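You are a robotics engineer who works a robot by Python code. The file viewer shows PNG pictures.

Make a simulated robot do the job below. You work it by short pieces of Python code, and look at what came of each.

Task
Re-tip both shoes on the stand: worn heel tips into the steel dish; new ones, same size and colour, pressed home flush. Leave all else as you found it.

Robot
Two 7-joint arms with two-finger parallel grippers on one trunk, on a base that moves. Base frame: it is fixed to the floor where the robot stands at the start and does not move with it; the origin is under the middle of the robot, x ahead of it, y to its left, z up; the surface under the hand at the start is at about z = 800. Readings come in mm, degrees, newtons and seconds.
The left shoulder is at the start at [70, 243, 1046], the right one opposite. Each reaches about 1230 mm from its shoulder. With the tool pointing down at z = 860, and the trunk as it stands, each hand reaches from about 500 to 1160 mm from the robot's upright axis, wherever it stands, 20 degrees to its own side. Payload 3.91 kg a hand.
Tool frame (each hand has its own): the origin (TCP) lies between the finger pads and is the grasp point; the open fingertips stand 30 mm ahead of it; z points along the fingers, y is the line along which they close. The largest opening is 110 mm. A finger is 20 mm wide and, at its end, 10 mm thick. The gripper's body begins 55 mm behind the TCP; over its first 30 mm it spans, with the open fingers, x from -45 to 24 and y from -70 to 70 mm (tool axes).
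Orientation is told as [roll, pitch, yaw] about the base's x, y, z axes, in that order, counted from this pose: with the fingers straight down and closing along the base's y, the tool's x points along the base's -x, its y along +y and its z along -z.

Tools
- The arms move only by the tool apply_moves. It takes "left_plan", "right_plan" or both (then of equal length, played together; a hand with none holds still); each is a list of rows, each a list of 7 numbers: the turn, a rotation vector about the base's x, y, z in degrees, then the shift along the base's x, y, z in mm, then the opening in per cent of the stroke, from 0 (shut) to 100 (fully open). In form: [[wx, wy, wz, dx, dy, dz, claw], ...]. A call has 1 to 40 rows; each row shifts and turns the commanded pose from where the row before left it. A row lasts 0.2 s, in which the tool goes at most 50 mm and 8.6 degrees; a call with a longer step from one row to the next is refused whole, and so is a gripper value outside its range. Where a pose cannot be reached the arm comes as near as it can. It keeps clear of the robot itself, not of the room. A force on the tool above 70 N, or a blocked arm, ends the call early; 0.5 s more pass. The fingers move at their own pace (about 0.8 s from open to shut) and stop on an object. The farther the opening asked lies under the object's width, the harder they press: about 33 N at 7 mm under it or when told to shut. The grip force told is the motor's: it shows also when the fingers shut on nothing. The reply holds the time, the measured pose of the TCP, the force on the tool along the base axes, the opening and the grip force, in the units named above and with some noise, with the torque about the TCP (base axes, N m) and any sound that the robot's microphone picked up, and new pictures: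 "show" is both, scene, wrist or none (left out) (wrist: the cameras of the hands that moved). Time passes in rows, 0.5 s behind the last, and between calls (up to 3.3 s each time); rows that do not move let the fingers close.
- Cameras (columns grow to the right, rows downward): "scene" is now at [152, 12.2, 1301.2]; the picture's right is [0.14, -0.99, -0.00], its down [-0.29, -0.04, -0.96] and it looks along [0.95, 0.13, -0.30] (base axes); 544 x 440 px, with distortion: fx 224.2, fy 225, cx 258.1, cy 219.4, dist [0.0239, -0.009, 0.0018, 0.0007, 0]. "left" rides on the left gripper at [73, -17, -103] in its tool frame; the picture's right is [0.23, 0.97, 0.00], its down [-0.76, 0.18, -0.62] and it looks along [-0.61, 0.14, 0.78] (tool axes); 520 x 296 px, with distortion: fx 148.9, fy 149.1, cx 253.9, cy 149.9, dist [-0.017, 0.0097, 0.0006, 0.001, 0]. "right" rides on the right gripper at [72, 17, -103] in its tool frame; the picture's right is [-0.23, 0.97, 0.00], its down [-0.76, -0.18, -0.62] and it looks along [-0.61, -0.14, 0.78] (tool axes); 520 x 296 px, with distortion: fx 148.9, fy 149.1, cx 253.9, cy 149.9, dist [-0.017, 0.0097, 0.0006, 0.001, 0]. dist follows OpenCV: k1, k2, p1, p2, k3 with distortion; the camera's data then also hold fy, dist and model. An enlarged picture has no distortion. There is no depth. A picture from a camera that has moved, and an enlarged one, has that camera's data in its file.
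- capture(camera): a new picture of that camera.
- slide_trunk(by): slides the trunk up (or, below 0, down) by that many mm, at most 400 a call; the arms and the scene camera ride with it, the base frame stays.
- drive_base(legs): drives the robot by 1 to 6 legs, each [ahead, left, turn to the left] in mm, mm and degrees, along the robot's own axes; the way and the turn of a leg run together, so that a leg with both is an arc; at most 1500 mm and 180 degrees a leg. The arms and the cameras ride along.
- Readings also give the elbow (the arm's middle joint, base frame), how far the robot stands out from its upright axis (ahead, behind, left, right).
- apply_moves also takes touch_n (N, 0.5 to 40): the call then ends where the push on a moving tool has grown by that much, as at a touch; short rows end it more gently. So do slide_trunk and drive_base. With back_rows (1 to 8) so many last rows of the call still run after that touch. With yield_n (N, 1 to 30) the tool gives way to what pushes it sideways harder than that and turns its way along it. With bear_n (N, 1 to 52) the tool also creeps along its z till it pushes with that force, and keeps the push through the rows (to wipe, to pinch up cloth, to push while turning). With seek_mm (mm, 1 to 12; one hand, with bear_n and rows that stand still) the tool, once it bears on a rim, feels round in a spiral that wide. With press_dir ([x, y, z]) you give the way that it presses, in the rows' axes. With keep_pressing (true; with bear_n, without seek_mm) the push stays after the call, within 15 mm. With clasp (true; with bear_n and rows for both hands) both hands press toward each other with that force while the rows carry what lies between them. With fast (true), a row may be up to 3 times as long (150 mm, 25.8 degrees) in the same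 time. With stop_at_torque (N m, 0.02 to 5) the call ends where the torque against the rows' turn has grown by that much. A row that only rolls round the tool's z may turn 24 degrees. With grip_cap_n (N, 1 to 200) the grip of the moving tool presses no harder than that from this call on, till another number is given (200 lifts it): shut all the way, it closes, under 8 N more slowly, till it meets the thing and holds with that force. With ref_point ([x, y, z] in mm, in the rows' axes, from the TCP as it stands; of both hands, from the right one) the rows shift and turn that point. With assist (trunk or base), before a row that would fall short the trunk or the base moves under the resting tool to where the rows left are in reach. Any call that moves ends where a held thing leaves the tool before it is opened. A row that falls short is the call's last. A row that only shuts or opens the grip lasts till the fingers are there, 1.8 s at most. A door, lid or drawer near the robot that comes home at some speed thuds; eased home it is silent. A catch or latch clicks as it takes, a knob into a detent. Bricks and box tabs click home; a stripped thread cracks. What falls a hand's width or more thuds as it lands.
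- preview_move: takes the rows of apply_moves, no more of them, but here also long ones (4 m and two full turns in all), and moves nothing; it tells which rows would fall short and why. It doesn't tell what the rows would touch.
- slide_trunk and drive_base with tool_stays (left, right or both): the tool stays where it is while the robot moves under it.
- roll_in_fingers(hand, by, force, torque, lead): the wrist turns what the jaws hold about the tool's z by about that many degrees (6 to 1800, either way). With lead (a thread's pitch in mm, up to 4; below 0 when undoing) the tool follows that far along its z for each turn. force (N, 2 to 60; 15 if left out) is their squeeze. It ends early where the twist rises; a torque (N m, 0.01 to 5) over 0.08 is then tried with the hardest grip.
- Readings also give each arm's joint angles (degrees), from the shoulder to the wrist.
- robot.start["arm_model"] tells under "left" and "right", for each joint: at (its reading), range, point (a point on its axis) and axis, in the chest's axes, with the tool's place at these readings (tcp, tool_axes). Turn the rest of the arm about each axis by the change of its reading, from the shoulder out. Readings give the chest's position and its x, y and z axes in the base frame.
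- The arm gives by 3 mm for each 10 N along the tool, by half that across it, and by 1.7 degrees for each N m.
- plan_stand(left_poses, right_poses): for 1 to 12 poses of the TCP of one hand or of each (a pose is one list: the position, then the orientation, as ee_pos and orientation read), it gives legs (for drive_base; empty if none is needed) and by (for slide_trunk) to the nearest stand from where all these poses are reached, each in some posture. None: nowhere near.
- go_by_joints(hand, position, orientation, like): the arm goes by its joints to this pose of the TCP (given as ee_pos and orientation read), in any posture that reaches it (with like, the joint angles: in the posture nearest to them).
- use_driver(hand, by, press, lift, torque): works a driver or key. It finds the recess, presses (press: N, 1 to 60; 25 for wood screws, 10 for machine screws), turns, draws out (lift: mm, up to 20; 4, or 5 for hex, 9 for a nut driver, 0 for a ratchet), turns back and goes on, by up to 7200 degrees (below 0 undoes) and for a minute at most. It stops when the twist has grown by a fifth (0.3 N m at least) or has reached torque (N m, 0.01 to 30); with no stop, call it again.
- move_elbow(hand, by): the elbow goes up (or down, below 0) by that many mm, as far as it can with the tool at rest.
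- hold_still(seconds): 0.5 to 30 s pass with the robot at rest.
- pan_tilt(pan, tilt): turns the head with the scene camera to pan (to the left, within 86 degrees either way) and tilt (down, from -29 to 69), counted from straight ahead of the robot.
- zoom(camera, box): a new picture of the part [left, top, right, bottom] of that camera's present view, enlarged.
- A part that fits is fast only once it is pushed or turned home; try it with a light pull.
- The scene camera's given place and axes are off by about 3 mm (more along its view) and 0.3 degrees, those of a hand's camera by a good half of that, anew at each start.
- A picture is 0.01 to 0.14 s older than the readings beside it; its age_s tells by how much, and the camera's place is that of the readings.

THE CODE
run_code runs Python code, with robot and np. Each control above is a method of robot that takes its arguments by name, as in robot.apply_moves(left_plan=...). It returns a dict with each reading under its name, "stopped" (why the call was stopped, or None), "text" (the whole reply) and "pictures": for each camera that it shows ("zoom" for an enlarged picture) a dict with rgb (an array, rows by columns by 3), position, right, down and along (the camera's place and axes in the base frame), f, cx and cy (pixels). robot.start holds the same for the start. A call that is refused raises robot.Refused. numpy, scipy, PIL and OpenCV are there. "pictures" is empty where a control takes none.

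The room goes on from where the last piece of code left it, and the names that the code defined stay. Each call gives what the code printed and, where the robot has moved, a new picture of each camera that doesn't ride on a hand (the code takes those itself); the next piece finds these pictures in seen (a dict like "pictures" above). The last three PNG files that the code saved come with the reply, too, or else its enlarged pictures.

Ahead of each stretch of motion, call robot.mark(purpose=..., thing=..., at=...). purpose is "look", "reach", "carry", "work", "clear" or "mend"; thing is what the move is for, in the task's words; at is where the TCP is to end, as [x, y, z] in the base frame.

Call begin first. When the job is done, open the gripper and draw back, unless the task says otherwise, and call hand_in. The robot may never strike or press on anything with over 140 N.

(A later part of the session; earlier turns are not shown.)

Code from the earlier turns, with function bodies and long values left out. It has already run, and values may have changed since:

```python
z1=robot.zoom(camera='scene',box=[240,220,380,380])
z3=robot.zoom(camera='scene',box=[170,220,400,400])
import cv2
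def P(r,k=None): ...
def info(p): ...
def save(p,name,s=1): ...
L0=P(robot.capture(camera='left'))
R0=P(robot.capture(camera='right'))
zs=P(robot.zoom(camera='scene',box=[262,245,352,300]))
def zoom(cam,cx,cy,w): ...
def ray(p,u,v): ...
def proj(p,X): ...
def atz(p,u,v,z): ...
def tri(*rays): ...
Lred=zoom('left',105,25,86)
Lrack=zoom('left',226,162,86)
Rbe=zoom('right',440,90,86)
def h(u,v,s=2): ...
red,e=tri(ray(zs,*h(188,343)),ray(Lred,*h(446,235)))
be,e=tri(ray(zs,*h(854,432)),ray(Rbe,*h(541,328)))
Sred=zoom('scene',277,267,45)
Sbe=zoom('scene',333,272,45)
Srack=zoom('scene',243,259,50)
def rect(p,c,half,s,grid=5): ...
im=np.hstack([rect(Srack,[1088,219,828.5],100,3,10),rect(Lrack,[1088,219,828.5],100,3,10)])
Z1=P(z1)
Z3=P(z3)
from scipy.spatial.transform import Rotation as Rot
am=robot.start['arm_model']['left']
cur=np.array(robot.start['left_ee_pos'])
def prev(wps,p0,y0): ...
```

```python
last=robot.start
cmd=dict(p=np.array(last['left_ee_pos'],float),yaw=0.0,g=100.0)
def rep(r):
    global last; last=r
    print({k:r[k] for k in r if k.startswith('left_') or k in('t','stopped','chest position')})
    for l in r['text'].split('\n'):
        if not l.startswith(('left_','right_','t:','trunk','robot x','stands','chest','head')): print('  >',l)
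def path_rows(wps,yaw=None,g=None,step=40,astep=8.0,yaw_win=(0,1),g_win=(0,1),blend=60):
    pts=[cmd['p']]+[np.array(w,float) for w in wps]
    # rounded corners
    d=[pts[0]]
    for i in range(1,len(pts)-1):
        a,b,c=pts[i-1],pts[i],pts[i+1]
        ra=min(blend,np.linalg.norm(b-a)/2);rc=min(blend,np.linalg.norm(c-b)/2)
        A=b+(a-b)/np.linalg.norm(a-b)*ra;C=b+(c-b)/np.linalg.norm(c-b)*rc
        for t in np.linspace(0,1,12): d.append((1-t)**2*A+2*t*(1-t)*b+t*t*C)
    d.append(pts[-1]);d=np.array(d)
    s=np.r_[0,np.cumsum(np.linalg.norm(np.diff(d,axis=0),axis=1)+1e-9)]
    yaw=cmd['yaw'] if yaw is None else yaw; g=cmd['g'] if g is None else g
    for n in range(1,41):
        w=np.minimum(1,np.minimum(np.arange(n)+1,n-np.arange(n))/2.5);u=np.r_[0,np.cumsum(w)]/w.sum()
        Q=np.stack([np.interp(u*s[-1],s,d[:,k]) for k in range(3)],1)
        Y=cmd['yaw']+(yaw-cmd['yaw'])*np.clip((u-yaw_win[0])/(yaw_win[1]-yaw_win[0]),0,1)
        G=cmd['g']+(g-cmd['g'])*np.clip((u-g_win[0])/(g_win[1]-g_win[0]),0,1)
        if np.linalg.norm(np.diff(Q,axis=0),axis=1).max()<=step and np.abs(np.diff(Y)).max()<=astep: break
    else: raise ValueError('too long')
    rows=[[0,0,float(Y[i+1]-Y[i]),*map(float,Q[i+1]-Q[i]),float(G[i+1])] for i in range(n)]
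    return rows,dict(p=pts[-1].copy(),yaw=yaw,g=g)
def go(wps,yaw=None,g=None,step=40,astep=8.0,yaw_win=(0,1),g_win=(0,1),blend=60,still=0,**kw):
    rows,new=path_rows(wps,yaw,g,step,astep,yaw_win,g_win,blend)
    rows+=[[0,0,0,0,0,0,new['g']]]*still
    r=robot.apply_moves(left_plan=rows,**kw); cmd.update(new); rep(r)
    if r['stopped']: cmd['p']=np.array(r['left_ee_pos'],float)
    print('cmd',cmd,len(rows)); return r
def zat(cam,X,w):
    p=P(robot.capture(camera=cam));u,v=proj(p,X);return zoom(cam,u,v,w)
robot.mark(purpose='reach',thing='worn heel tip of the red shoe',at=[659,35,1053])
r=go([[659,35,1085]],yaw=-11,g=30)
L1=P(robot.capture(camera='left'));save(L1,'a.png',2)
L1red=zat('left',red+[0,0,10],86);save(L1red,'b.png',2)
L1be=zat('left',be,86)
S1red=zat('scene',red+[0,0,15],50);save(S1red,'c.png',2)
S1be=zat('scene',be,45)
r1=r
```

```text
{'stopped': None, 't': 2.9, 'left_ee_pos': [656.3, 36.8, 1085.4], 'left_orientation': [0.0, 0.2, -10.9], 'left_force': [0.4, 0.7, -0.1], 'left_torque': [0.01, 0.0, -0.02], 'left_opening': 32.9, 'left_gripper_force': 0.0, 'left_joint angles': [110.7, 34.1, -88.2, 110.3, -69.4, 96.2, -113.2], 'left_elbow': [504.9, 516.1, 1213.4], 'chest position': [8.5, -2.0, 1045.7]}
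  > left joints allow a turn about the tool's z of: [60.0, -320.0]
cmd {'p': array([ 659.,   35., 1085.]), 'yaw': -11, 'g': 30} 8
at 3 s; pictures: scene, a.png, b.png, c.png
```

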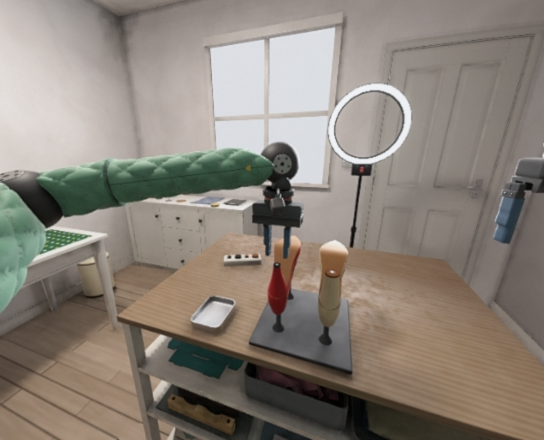

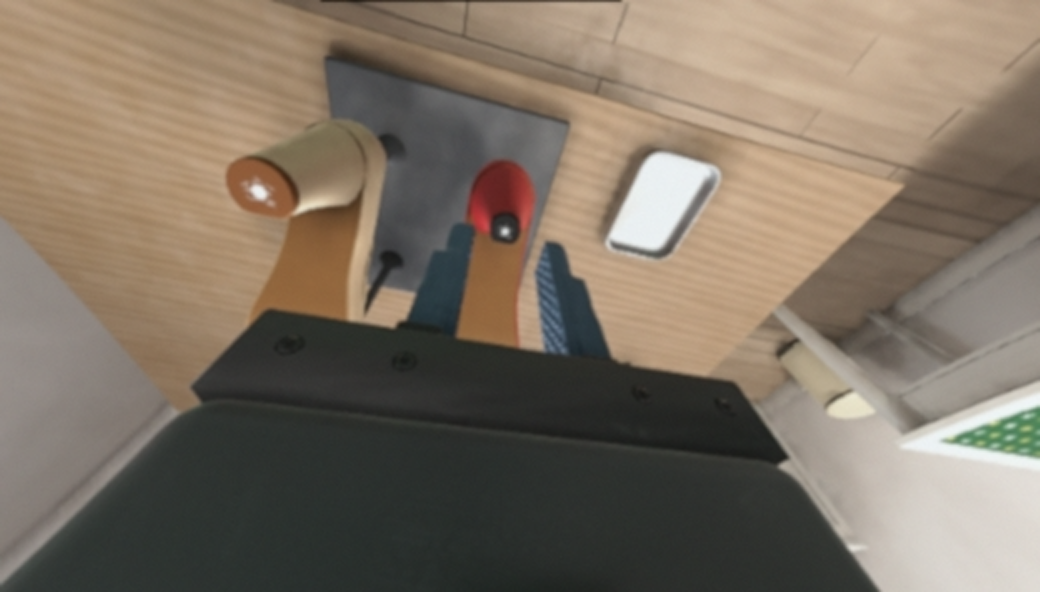

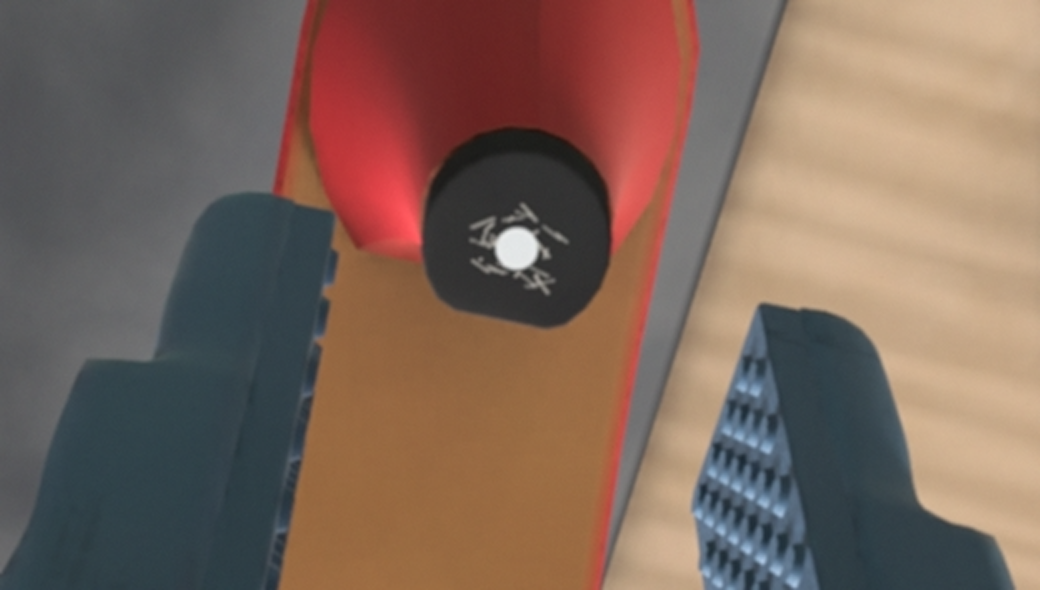

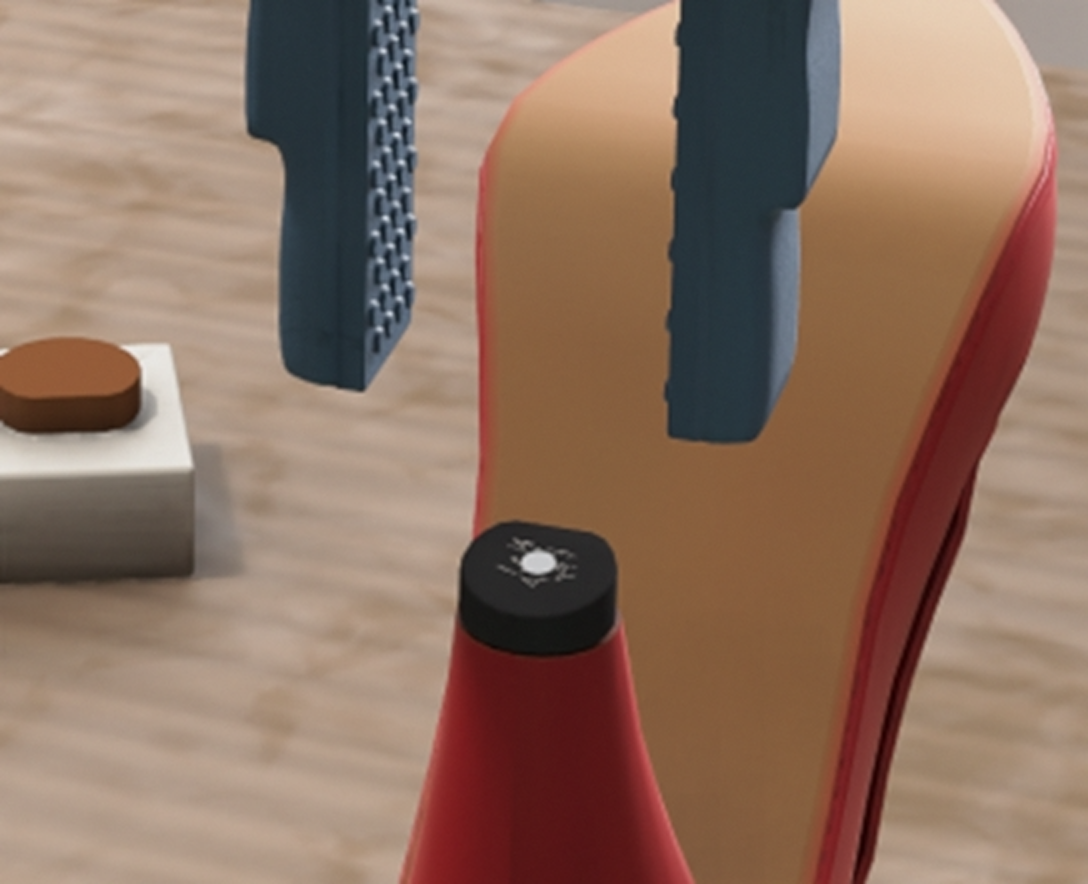

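```python
r=robot.capture(camera='left');rep(r)
for p in (L1,L1red,L1be,S1red): print(p['position'],np.round(p['along'],4).tolist(),np.round(p['right'],4).tolist())
def dot(p,uv,rad=30,thr=200):
    g=p['rgb'].min(2).astype(np.uint8); m=(g>thr).astype(np.uint8)
    m=cv2.morphologyEx(m,cv2.MORPH_OPEN,cv2.getStructuringElement(cv2.MORPH_ELLIPSE,(7,7)))
    n,lab,st,c=cv2.connectedComponentsWithStats(m)
    i=1+np.argmin(np.linalg.norm(c[1:]-uv,axis=1)); return c[i]
obs={}
for n,ps,X in (('red',[Sred,S1red,Lred,L1red],red),('be',[Sbe,S1be,Rbe,L1be],be)):
    rs=[ray(p,*dot(p,proj(p,X),thr=170)) for p in ps]
    print(n,[dot(p,proj(p,X),thr=170) for p in ps],tri(*rs),tri(rs[1],rs[3]),tri(rs[2],rs[3]))
fa=tri(ray(S1red,*h(363,391)),ray(L1red,*h(761,303)));fb=tri(ray(S1red,*h(669,438)),ray(L1red,*h(334,211)))
print(fa,fb,(fa[0]+fb[0])/2,fa[0]-fb[0])
save(np.hstack([rect(L1red,red,25,10),rect(L1be,be,25,10)]),'a.png')
```

```text
{'stopped': None}
  > taken
[ 583.    33.2 1188.9] [0.619, 0.0227, -0.7851] [-0.0383, 0.9993, -0.0014]
[ 583.    33.2 1188.9] [0.619, 0.0227, -0.7851] [-0.0383, 0.9993, -0.0014]
[ 583.    33.2 1188.9] [0.619, 0.0227, -0.7851] [-0.0383, 0.9993, -0.0014]
[ 152.4   10.7 1301.4] [0.946, 0.1338, -0.2953] [0.1392, -0.9903, -0.0028]
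red [array([276.94, 187.26]), array([268.67, 280.73]), array([222.59, 117.16]), array([257.98, 123.77])] (array([ 659.  ,   34.58, 1028.25]), [0.47, 0.41, 0.52, 0.42]) (array([ 658.96,   34.57, 1028.21]), [0.41, 0.41]) (array([ 659.12,   34.1 , 1028.27]), [0.15, 0.15])
be [array([268.16, 217.48]), array([274.62, 224.66]), array([270.11, 163.51]), array([250.93, 166.25])] (array([ 637.31,  -94.34, 1031.47]), [1.24, 1.23, 1.32, 2.58]) (array([ 639.53,  -95.9 , 1030.01]), [1.5, 1.5]) (array([ 637.51,  -94.35, 1033.43]), [1.4, 1.4])
(array([ 651.88,   54.74, 1052.07]), [0.06, 0.06]) (array([ 644.91,   19.65, 1052.18]), [0.52, 0.52]) [ 648.4    37.2  1052.13] [ 6.97 35.09 -0.11]
at 3 s; pictures: a.png
```

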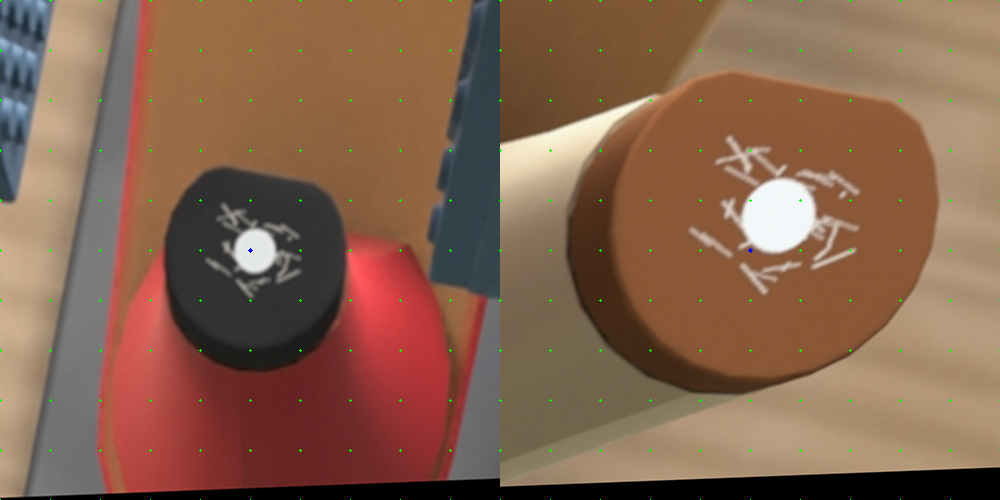

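```python
for i in range(3):
    p=P(robot.capture(camera='left'));print(p['position'],np.round(p['along'],4).tolist(),p['age_s'])
print(r1['text'])
def toolR(o): return Rot.from_euler('xyz',o,degrees=True).as_matrix()@np.diag([-1,1,-1])
for p,r in ((L0,robot.start),(L1,r1)):
    R=toolR(r['left_orientation']);print(R.T@(p['position']-np.array(r['left_ee_pos'])),np.round(R.T@p['along'],4).tolist(),np.round(R.T@p['right'],4).tolist())
def fk(r):
    q=r['left_joint angles'];R=np.eye(3);t=np.zeros(3)
    for i in range(7):
        Ri=Rot.from_rotvec(np.radians(q[i]-am['at'][i])*np.array(am['axis'][i])).as_matrix();pt=np.array(am['point'][i])
        t=t+R@(pt-Ri@pt);R=R@Ri
    C=np.array(r['chest axes']).T
    return C@(R@np.array(am['tcp'])+t)+r['chest position']
print(fk(robot.start),fk(r1))
print('rear bottom',tri(ray(S1red,*h(523,655)),ray(L1red,*h(535,128))),'rear top',tri(ray(S1red,*h(523,616)),ray(L1red,*h(535,153))))
print('far finger corner',tri(ray(S1red,*h(412,322)),ray(L1red,*h(693,505))))
```

```text
[ 583.    33.2 1188.9] [0.619, 0.0227, -0.7851] 0.035
[ 583.    33.2 1188.9] [0.619, 0.0227, -0.7851] 0.035
[ 583.    33.2 1188.9] [0.619, 0.0227, -0.7851] 0.035
t: 2.9
left_ee_pos: [656.3, 36.8, 1085.4]
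left_orientation: [0.0, 0.2, -10.9]
left_force: [0.4, 0.7, -0.1]
left_torque: [0.01, 0.0, -0.02]
left_opening: 32.9
left_gripper_force: 0.0
left_joint angles: [110.7, 34.1, -88.2, 110.3, -69.4, 96.2, -113.2]
left_elbow: [504.9, 516.1, 1213.4]
right_ee_pos: [558.5, -397.2, 1185.8]
right_orientation: [0.1, 0.1, 0.0]
right_force: [0.1, -0.3, -0.1]
right_torque: [-0.04, 0.01, -0.01]
right_opening: 110.0
right_gripper_force: 0.0
right_joint angles: [-3.5, 127.5, 23.2, 117.6, 130.9, -86.5, 35.6]
right_elbow: [125.3, -663.6, 1385.4]
left joints allow a turn about the tool's z of: [60.0, -320.0]
trunk travel left (down, up): [-491.0, 449.0]
robot x, y, heading: [-0.4, -1.3, -0.1]
stands out: [709.0, 270.0, 589.0, 766.0]
chest position: [8.5, -2.0, 1045.7]
chest axes: [[1.0, 0.0, -0.0076], [0.0, 1.0, 0.0018], [0.0076, -0.0018, 1.0]]
head pan, tilt: [8.0, 16.8]
[  71.97  -14.4  -100.07] [-0.6072, 0.1434, 0.7815] [0.2286, 0.9735, -0.0011]
[  71.66  -17.4  -103.25] [-0.6063, 0.1393, 0.783] [0.2266, 0.974, 0.0022]
[ 685.85  255.42 1197.49] [ 649.39   37.34 1091.97]
rear bottom (array([ 649.73,   35.77, 1021.25]), [0.19, 0.19]) rear top (array([ 650.32,   35.85, 1025.89]), [0.24, 0.24])
far finger corner (array([ 673.1 ,   51.03, 1050.77]), [0.0, 0.0])
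at 3 s; pictures: none, as the robot has not moved
```

```python
r=go([cmd['p']+[0.3,-0.6,-29.8]],step=12)
L2red=zat('left',red,86);save(L2red,'b.png',2)
S2red=zat('scene',red,50);save(S2red,'c.png',2)
print(L2red['position'],S2red['position'])
```

```text
{'stopped': None, 't': 4.0, 'left_ee_pos': [658.8, 35.7, 1055.2], 'left_orientation': [0.1, 0.1, -10.8], 'left_force': [0.0, 0.2, -0.6], 'left_torque': [0.0, 0.01, 0.03], 'left_opening': 32.9, 'left_gripper_force': 0.1, 'left_joint angles': [108.7, 34.4, -89.1, 111.7, -71.6, 94.7, -112.7], 'left_elbow': [512.3, 515.6, 1198.8], 'chest position': [8.5, -2.0, 1045.7]}
  > left joints allow a turn about the tool's z of: [60.0, -310.0]
cmd {'p': array([ 659.3,   34.4, 1055.2]), 'yaw': -11, 'g': 30} 4
[ 584.1   33.8 1157.7] [ 152.4   10.6 1301.4]
at 4 s; pictures: scene, b.png, c.png
```

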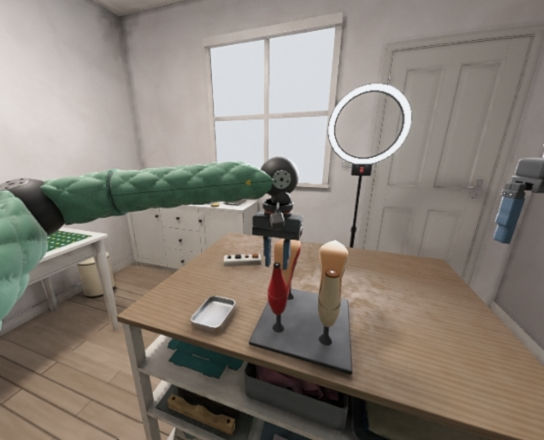

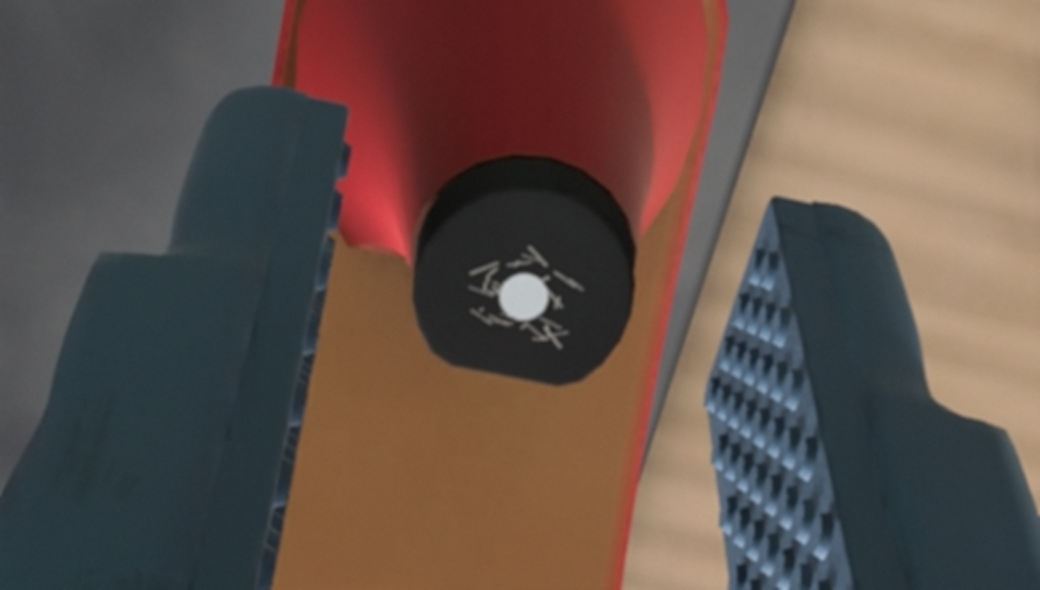

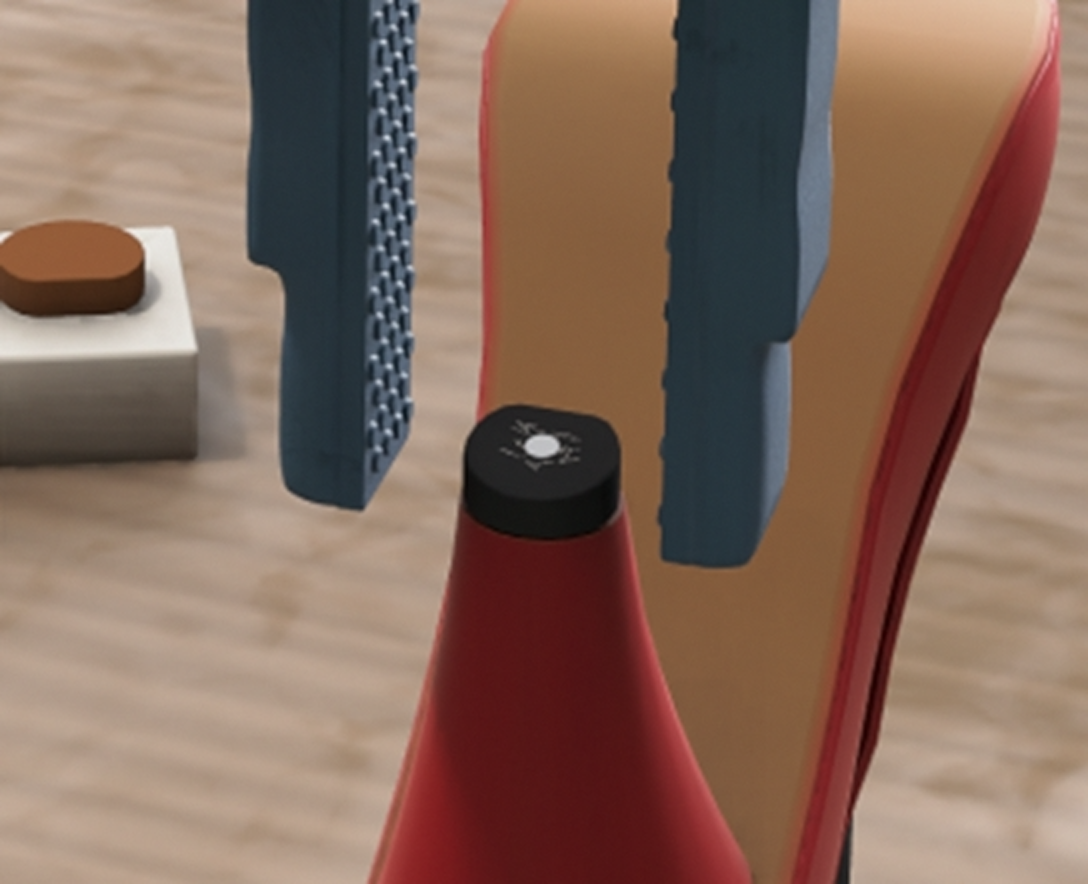

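```python
fa=tri(ray(S2red,*h(363,510)),ray(L2red,*h(774,197)));fb=tri(ray(S2red,*h(661,561)),ray(L2red,*h(347,105)))
print(fa,fb,(fa[0]+fb[0])/2)
print(tri(*[ray(p,*dot(p,proj(p,red),thr=150)) for p in (S2red,L2red)]))
print('rear bottom',tri(ray(S2red,*h(526,539)),ray(L2red,*h(545,156))))
print(toolR(last['left_orientation']).T@(L2red['position']-np.array(last['left_ee_pos'])))
print(P(robot.capture(camera='left'))['position'])
```

```text
(array([ 652.46,   55.22, 1021.83]), [0.3, 0.3]) (array([ 645.83,   20.34, 1021.62]), [0.24, 0.24]) [ 649.14   37.78 1021.72]
(array([ 659.42,   34.92, 1027.76]), [0.06, 0.06])
rear bottom (array([ 650.07,   36.16, 1020.8 ]), [0.12, 0.12])
[  73.2   -15.69 -102.4 ]
[ 584.1   33.8 1157.7]
at 4 s; pictures: none, as the robot has not moved
```

```python
def rows(rs,**kw):
    rs=[[float(x) for x in r] for r in rs]
    r=robot.apply_moves(left_plan=rs,**kw);a=np.array(rs)
    cmd['p']=cmd['p']+a[:,3:6].sum(0);cmd['yaw']+=a[:,2].sum();cmd['g']=a[-1,6]
    rep(r)
    if r['stopped'] or 'bear_n' in kw: cmd['p']=np.array(r['left_ee_pos'],float)
    print('cmd',cmd);return r
r=rows([[0,0,0,-0.1,-0.7,0,22],[0,0,0,0,0,0,0],[0,0,0,0,0,0,0]])
L3red=zat('left',red,86);save(L3red,'b.png',2)
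S3red=zat('scene',red,50);save(S3red,'c.png',2)
```

```text
{'stopped': None, 't': 5.2, 'left_ee_pos': [657.6, 35.8, 1056.0], 'left_orientation': [0.2, -0.1, -10.9], 'left_force': [-0.2, 0.6, 1.6], 'left_mean force': [-0.39, 0.83, 1.45], 'left_torque': [0.01, 0.01, -0.02], 'left_opening': 16.2, 'left_gripper_force': 33.4, 'left_joint angles': [108.8, 34.2, -89.1, 111.7, -71.8, 94.8, -112.5], 'left_elbow': [511.5, 515.0, 1198.9], 'chest position': [8.3, -2.0, 1045.7]}
  > left joints allow a turn about the tool's z of: [60.0, -310.0]
cmd {'p': array([ 659.2,   33.7, 1055.2]), 'yaw': np.float64(-11.0), 'g': np.float64(0.0)}
at 5 s; pictures: scene, b.png, c.png
```

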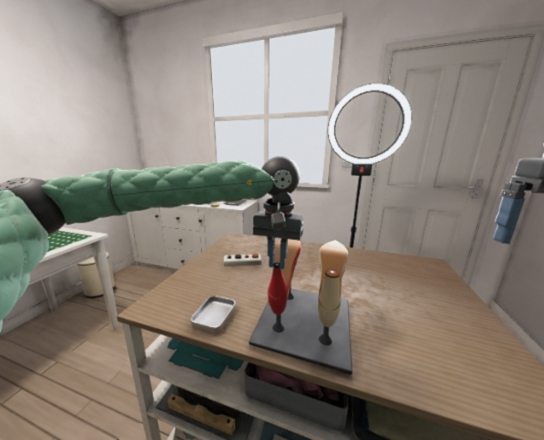

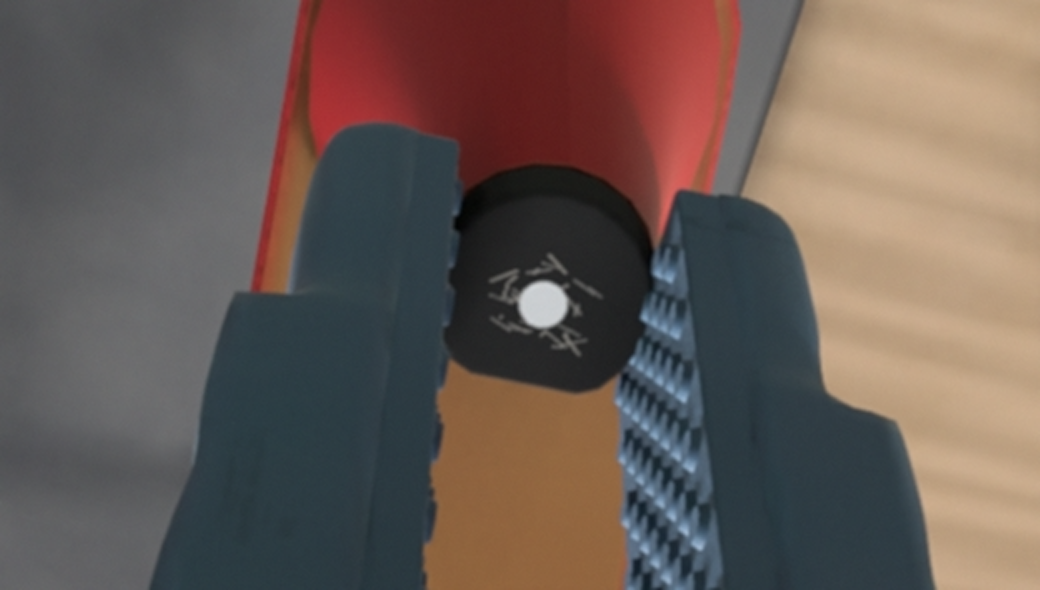

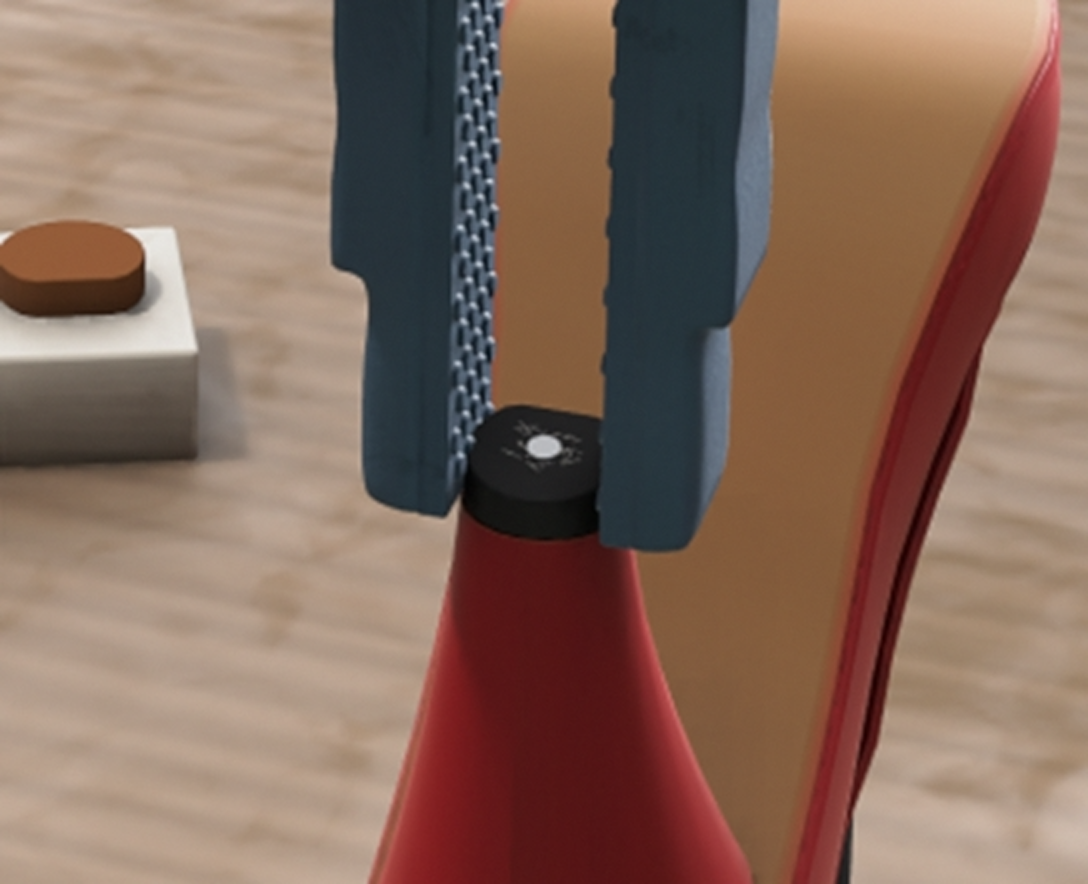

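```python
grip_red=dict(r=last,cmd=cmd['p'].copy())
robot.mark(purpose='work',thing='pull the worn heel tip out of the red shoe',at=[659,35,1085])
r=rows([[0,0,0,0,0,1.5,0]]*6)
L4red=zat('left',red,86);save(L4red,'b.png',2)
S4red=zat('scene',red,50);save(S4red,'c.png',2)
```

```text
{'stopped': None, 't': 6.8, 'left_ee_pos': [656.7, 36.7, 1063.9], 'left_orientation': [0.3, -0.4, -10.9], 'left_force': [3.3, 2.0, -4.0], 'left_torque': [0.08, -0.19, -0.01], 'left_opening': 16.2, 'left_gripper_force': 33.0, 'left_joint angles': [109.2, 34.2, -88.7, 111.7, -71.6, 95.2, -112.4], 'left_elbow': [516.4, 518.7, 1201.5], 'chest position': [9.0, -1.9, 1045.8]}
  > left joints allow a turn about the tool's z of: [60.0, -320.0]
cmd {'p': array([ 659.2,   33.7, 1064.2]), 'yaw': np.float64(-11.0), 'g': np.float64(0.0)}
at 7 s; pictures: scene, b.png, c.png
```

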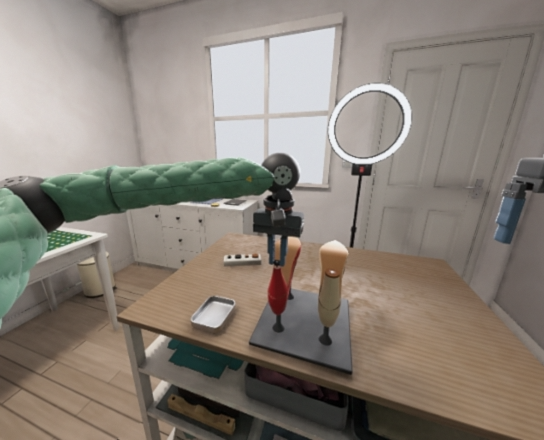

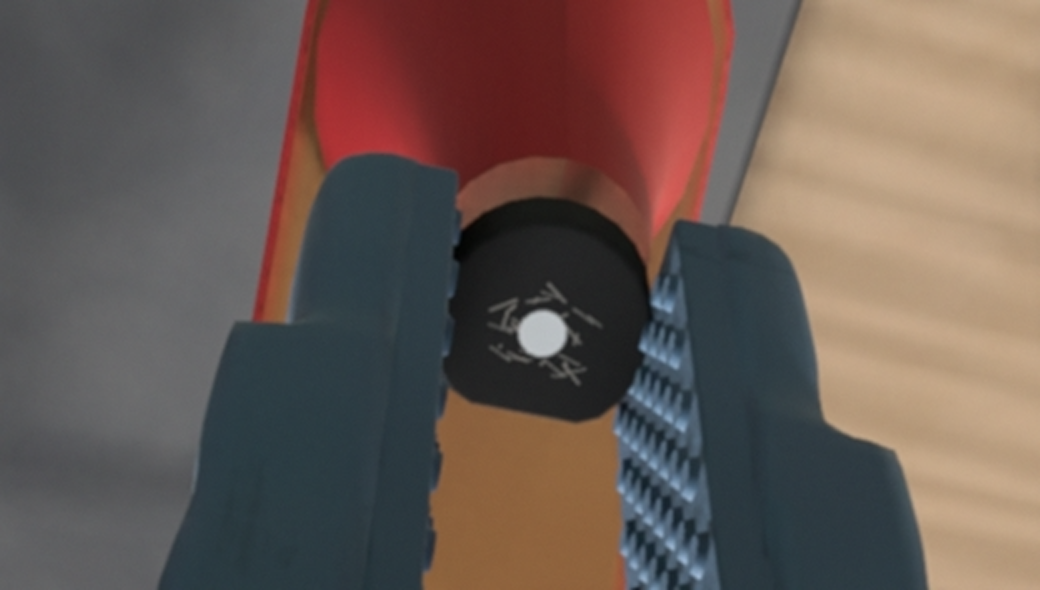

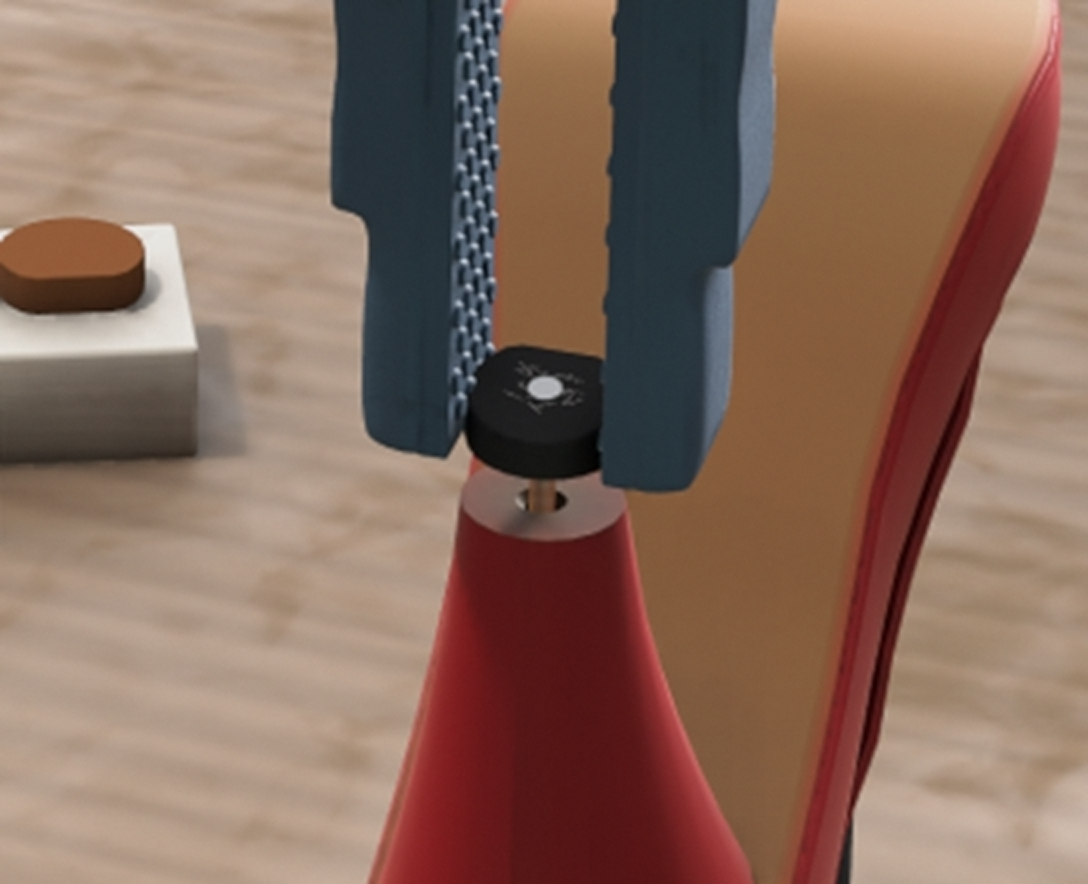

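```python
r=rows([[0,0,0,0.4,0.2,2,0],[0,0,0,0,0,3,0],[0,0,0,0,0,3,0],[0,0,0,0,0,4,0],[0,0,0,0,0,5,0],[0,0,0,0,0,6,0],[0,0,0,0,0,6,0]])
L5red=zat('left',red,86);save(L5red,'b.png',2)
S5red=zat('scene',red+[0,0,10],50);save(S5red,'c.png',2)
L5=P(robot.capture(camera='left'))
L5d=zat('left',[715,232,815],110);S5d=zat('scene',[715,232,815],70)
save(np.hstack([rect(L5d,[715,232,822],100,3,10),rect(S5d,[715,232,822],100,3,10)]),'a.png')
```

```text
{'stopped': None, 't': 8.5, 'left_ee_pos': [655.5, 35.2, 1092.7], 'left_orientation': [0.2, -0.1, -10.9], 'left_force': [0.5, 0.1, 0.4], 'left_torque': [-0.01, 0.03, 0.02], 'left_opening': 16.2, 'left_gripper_force': 33.2, 'left_joint angles': [111.2, 33.9, -88.0, 110.0, -69.2, 96.7, -113.2], 'left_elbow': [507.3, 515.0, 1218.4], 'chest position': [8.3, -1.4, 1045.2]}
  > left joints allow a turn about the tool's z of: [60.0, -320.0]
  > heard: pop
cmd {'p': array([ 659.6,   33.9, 1093.2]), 'yaw': np.float64(-11.0), 'g': np.float64(0.0)}
at 9 s; pictures: scene, b.png, c.png, a.png
```

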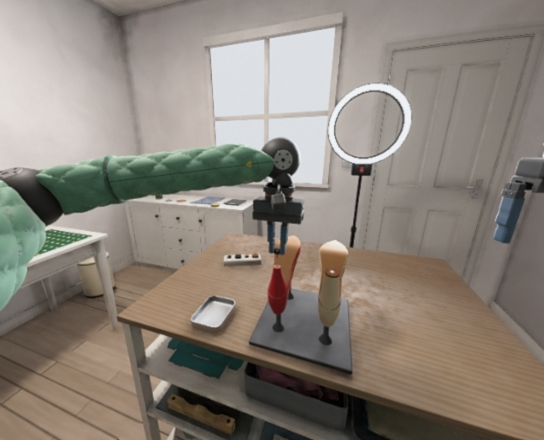

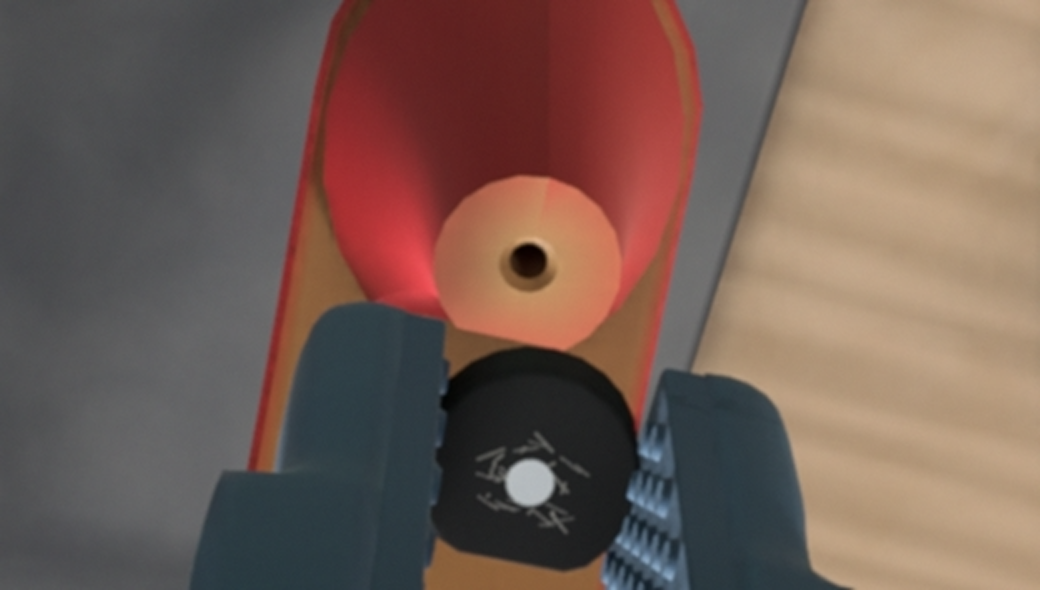

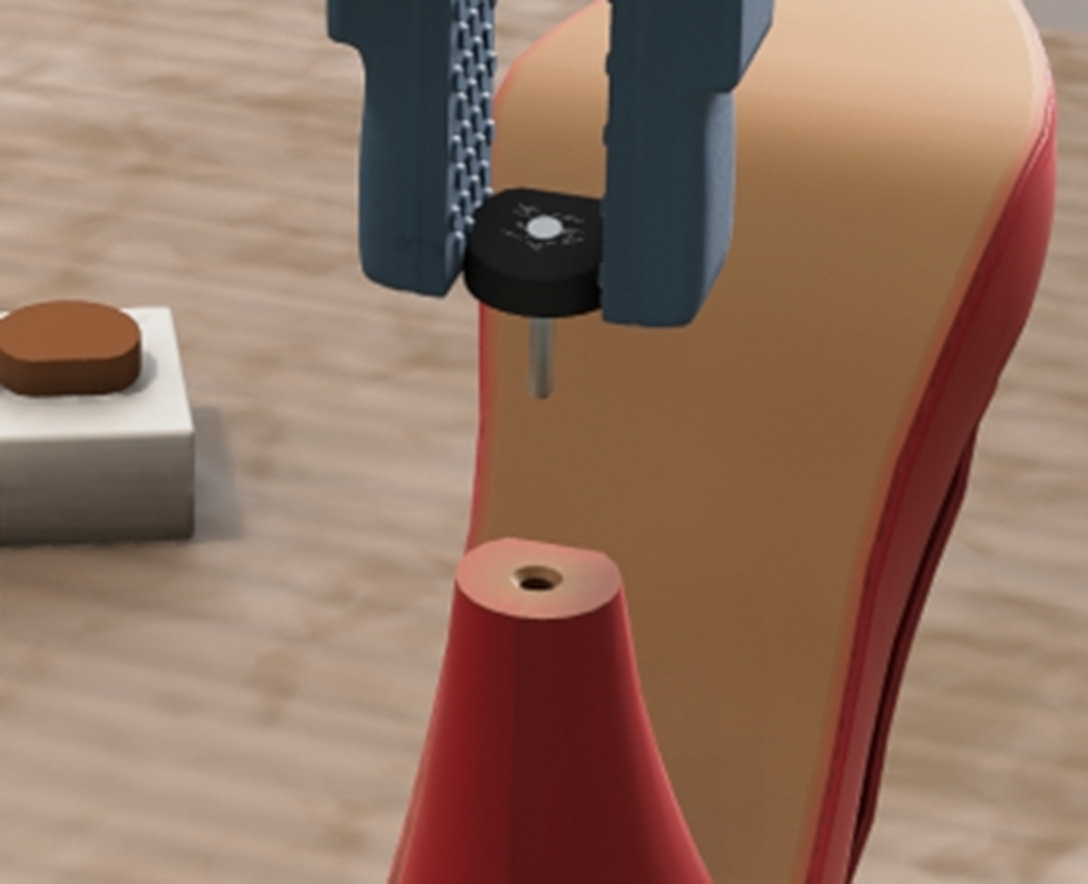

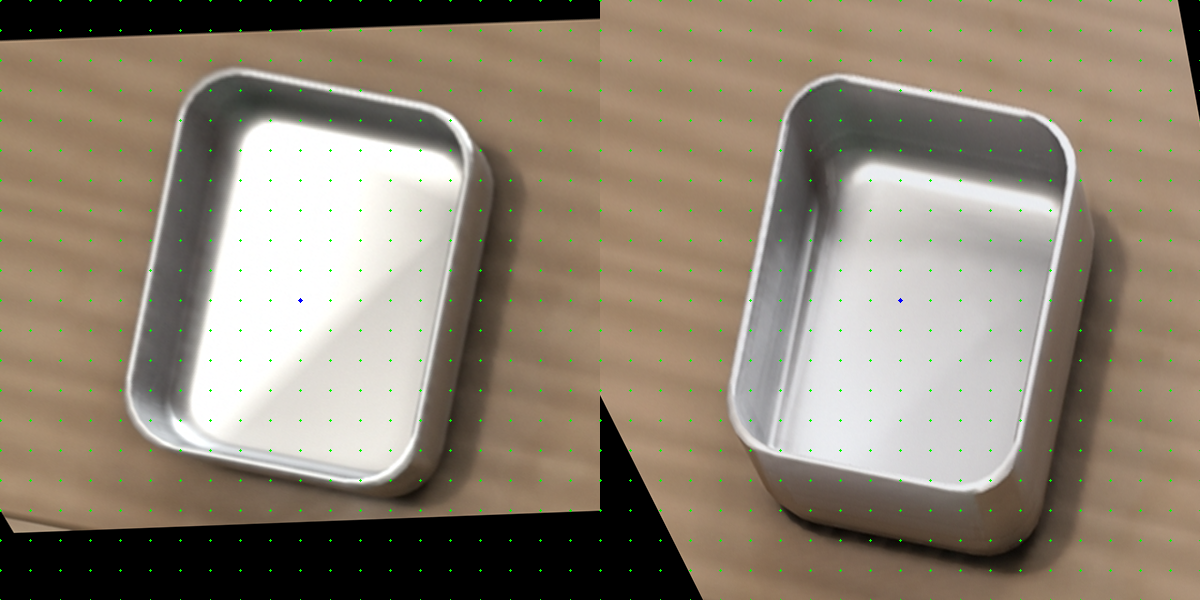

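```python
hole_red,e=tri(ray(S5red,*h(538,578)),ray(L5red,*h(528,264)));print(hole_red,e)
print('pin end',atz(S5red,*h(540,396),1041))
robot.mark(purpose='carry',thing='worn heel tip of the red shoe into the steel dish',at=[744,227,860])
r=go([[744,227,1093],[744,227,860]],blend=90)
save(zat('left',[744,227,815],130),'b.png',2)
S6=zat('scene',[730,230,820],60);save(S6,'c.png',2)
```

```text
[ 658.83   35.07 1021.03] [0.29, 0.29]
pin end [ 665.31   35.37 1041.  ]
{'stopped': None, 't': 11.3, 'left_ee_pos': [740.3, 229.3, 860.0], 'left_orientation': [0.0, 0.1, -10.9], 'left_force': [-0.2, 0.0, 0.6], 'left_torque': [-0.02, -0.01, 0.0], 'left_opening': 16.2, 'left_gripper_force': 32.8, 'left_joint angles': [96.3, 50.4, -96.9, 109.3, -87.3, 86.5, -132.3], 'left_elbow': [441.2, 635.3, 1080.3], 'chest position': [8.8, -1.6, 1045.7]}
  > left joints allow a turn about the tool's z of: [30.0, -300.0]
cmd {'p': array([744., 227., 860.]), 'yaw': np.float64(-11.0), 'g': np.float64(0.0)} 12
at 11 s; pictures: scene, b.png, c.png
```

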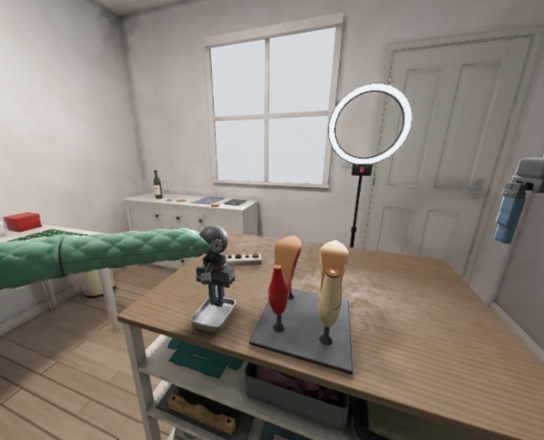

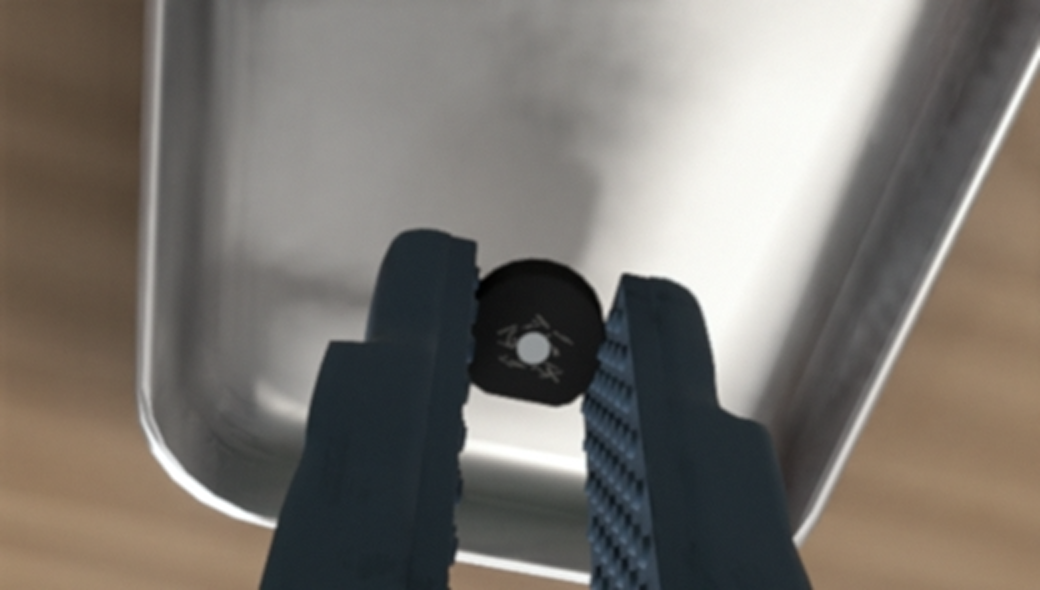

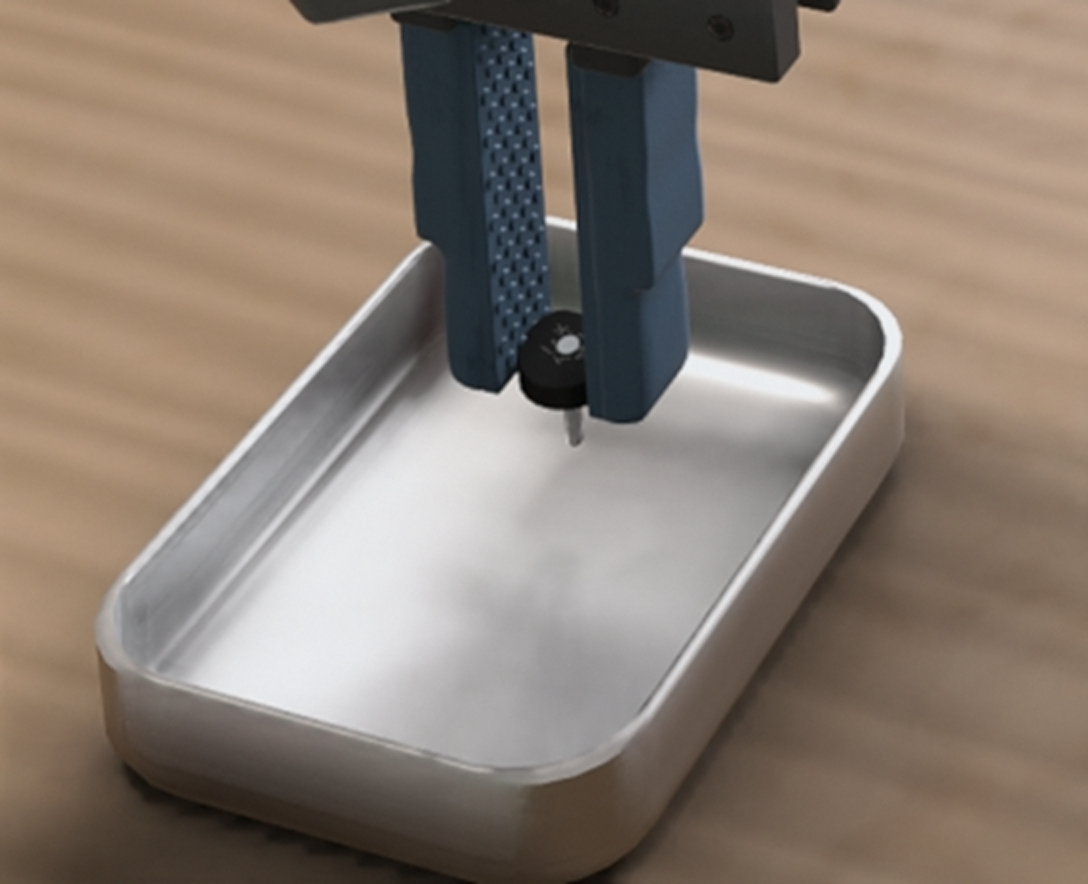

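```python
r=rows([[0,0,0,0,0,-5,0],[0,0,0,0,0,0,43]])
cmd['p']=np.array(r['left_ee_pos'],float)
save(zat('scene',[730,230,820],60),'a.png',1)
robot.mark(purpose='reach',thing='worn heel tip of the beige shoe',at=[638,-95,1057])
r=go([[738,225,1105],[637,-95,1105],[637,-95,1080]],blend=80)
L7=zat('left',be+[0,0,10],86);save(L7,'b.png',2)
S7=zat('scene',be+[0,0,10],50);save(S7,'c.png',2)
L7red=zat('left',hole_red,86)
```

```text
{'stopped': None, 't': 12.2, 'left_ee_pos': [741.2, 229.4, 854.7], 'left_orientation': [0.1, 0.1, -10.9], 'left_force': [-0.7, -0.6, -0.2], 'left_torque': [-0.03, 0.01, 0.02], 'left_opening': 47.2, 'left_gripper_force': 0.1, 'left_joint angles': [95.9, 50.3, -97.0, 109.2, -87.6, 86.3, -132.3], 'left_elbow': [443.8, 635.7, 1082.7], 'chest position': [8.5, -1.7, 1045.7]}
  > left joints allow a turn about the tool's z of: [30.0, -300.0]
cmd {'p': array([744., 227., 855.]), 'yaw': np.float64(-11.0), 'g': np.float64(43.0)}
{'stopped': None, 't': 16.1, 'left_ee_pos': [638.4, -95.6, 1081.0], 'left_orientation': [0.1, 0.2, -10.9], 'left_force': [-0.9, 0.5, -0.4], 'left_torque': [-0.03, -0.03, 0.01], 'left_opening': 47.2, 'left_gripper_force': 0.1, 'left_joint angles': [110.9, 20.8, -88.4, 105.4, -69.1, 93.3, -105.4], 'left_elbow': [553.1, 402.0, 1233.8], 'chest position': [7.9, -2.9, 1047.3]}
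  > left joints allow a turn about the tool's z of: [70.0, -320.0]
cmd {'p': array([ 637.,  -95., 1080.]), 'yaw': np.float64(-11.0), 'g': np.float64(43.0)} 16
at 16 s; pictures: scene, a.png, b.png, c.png
```

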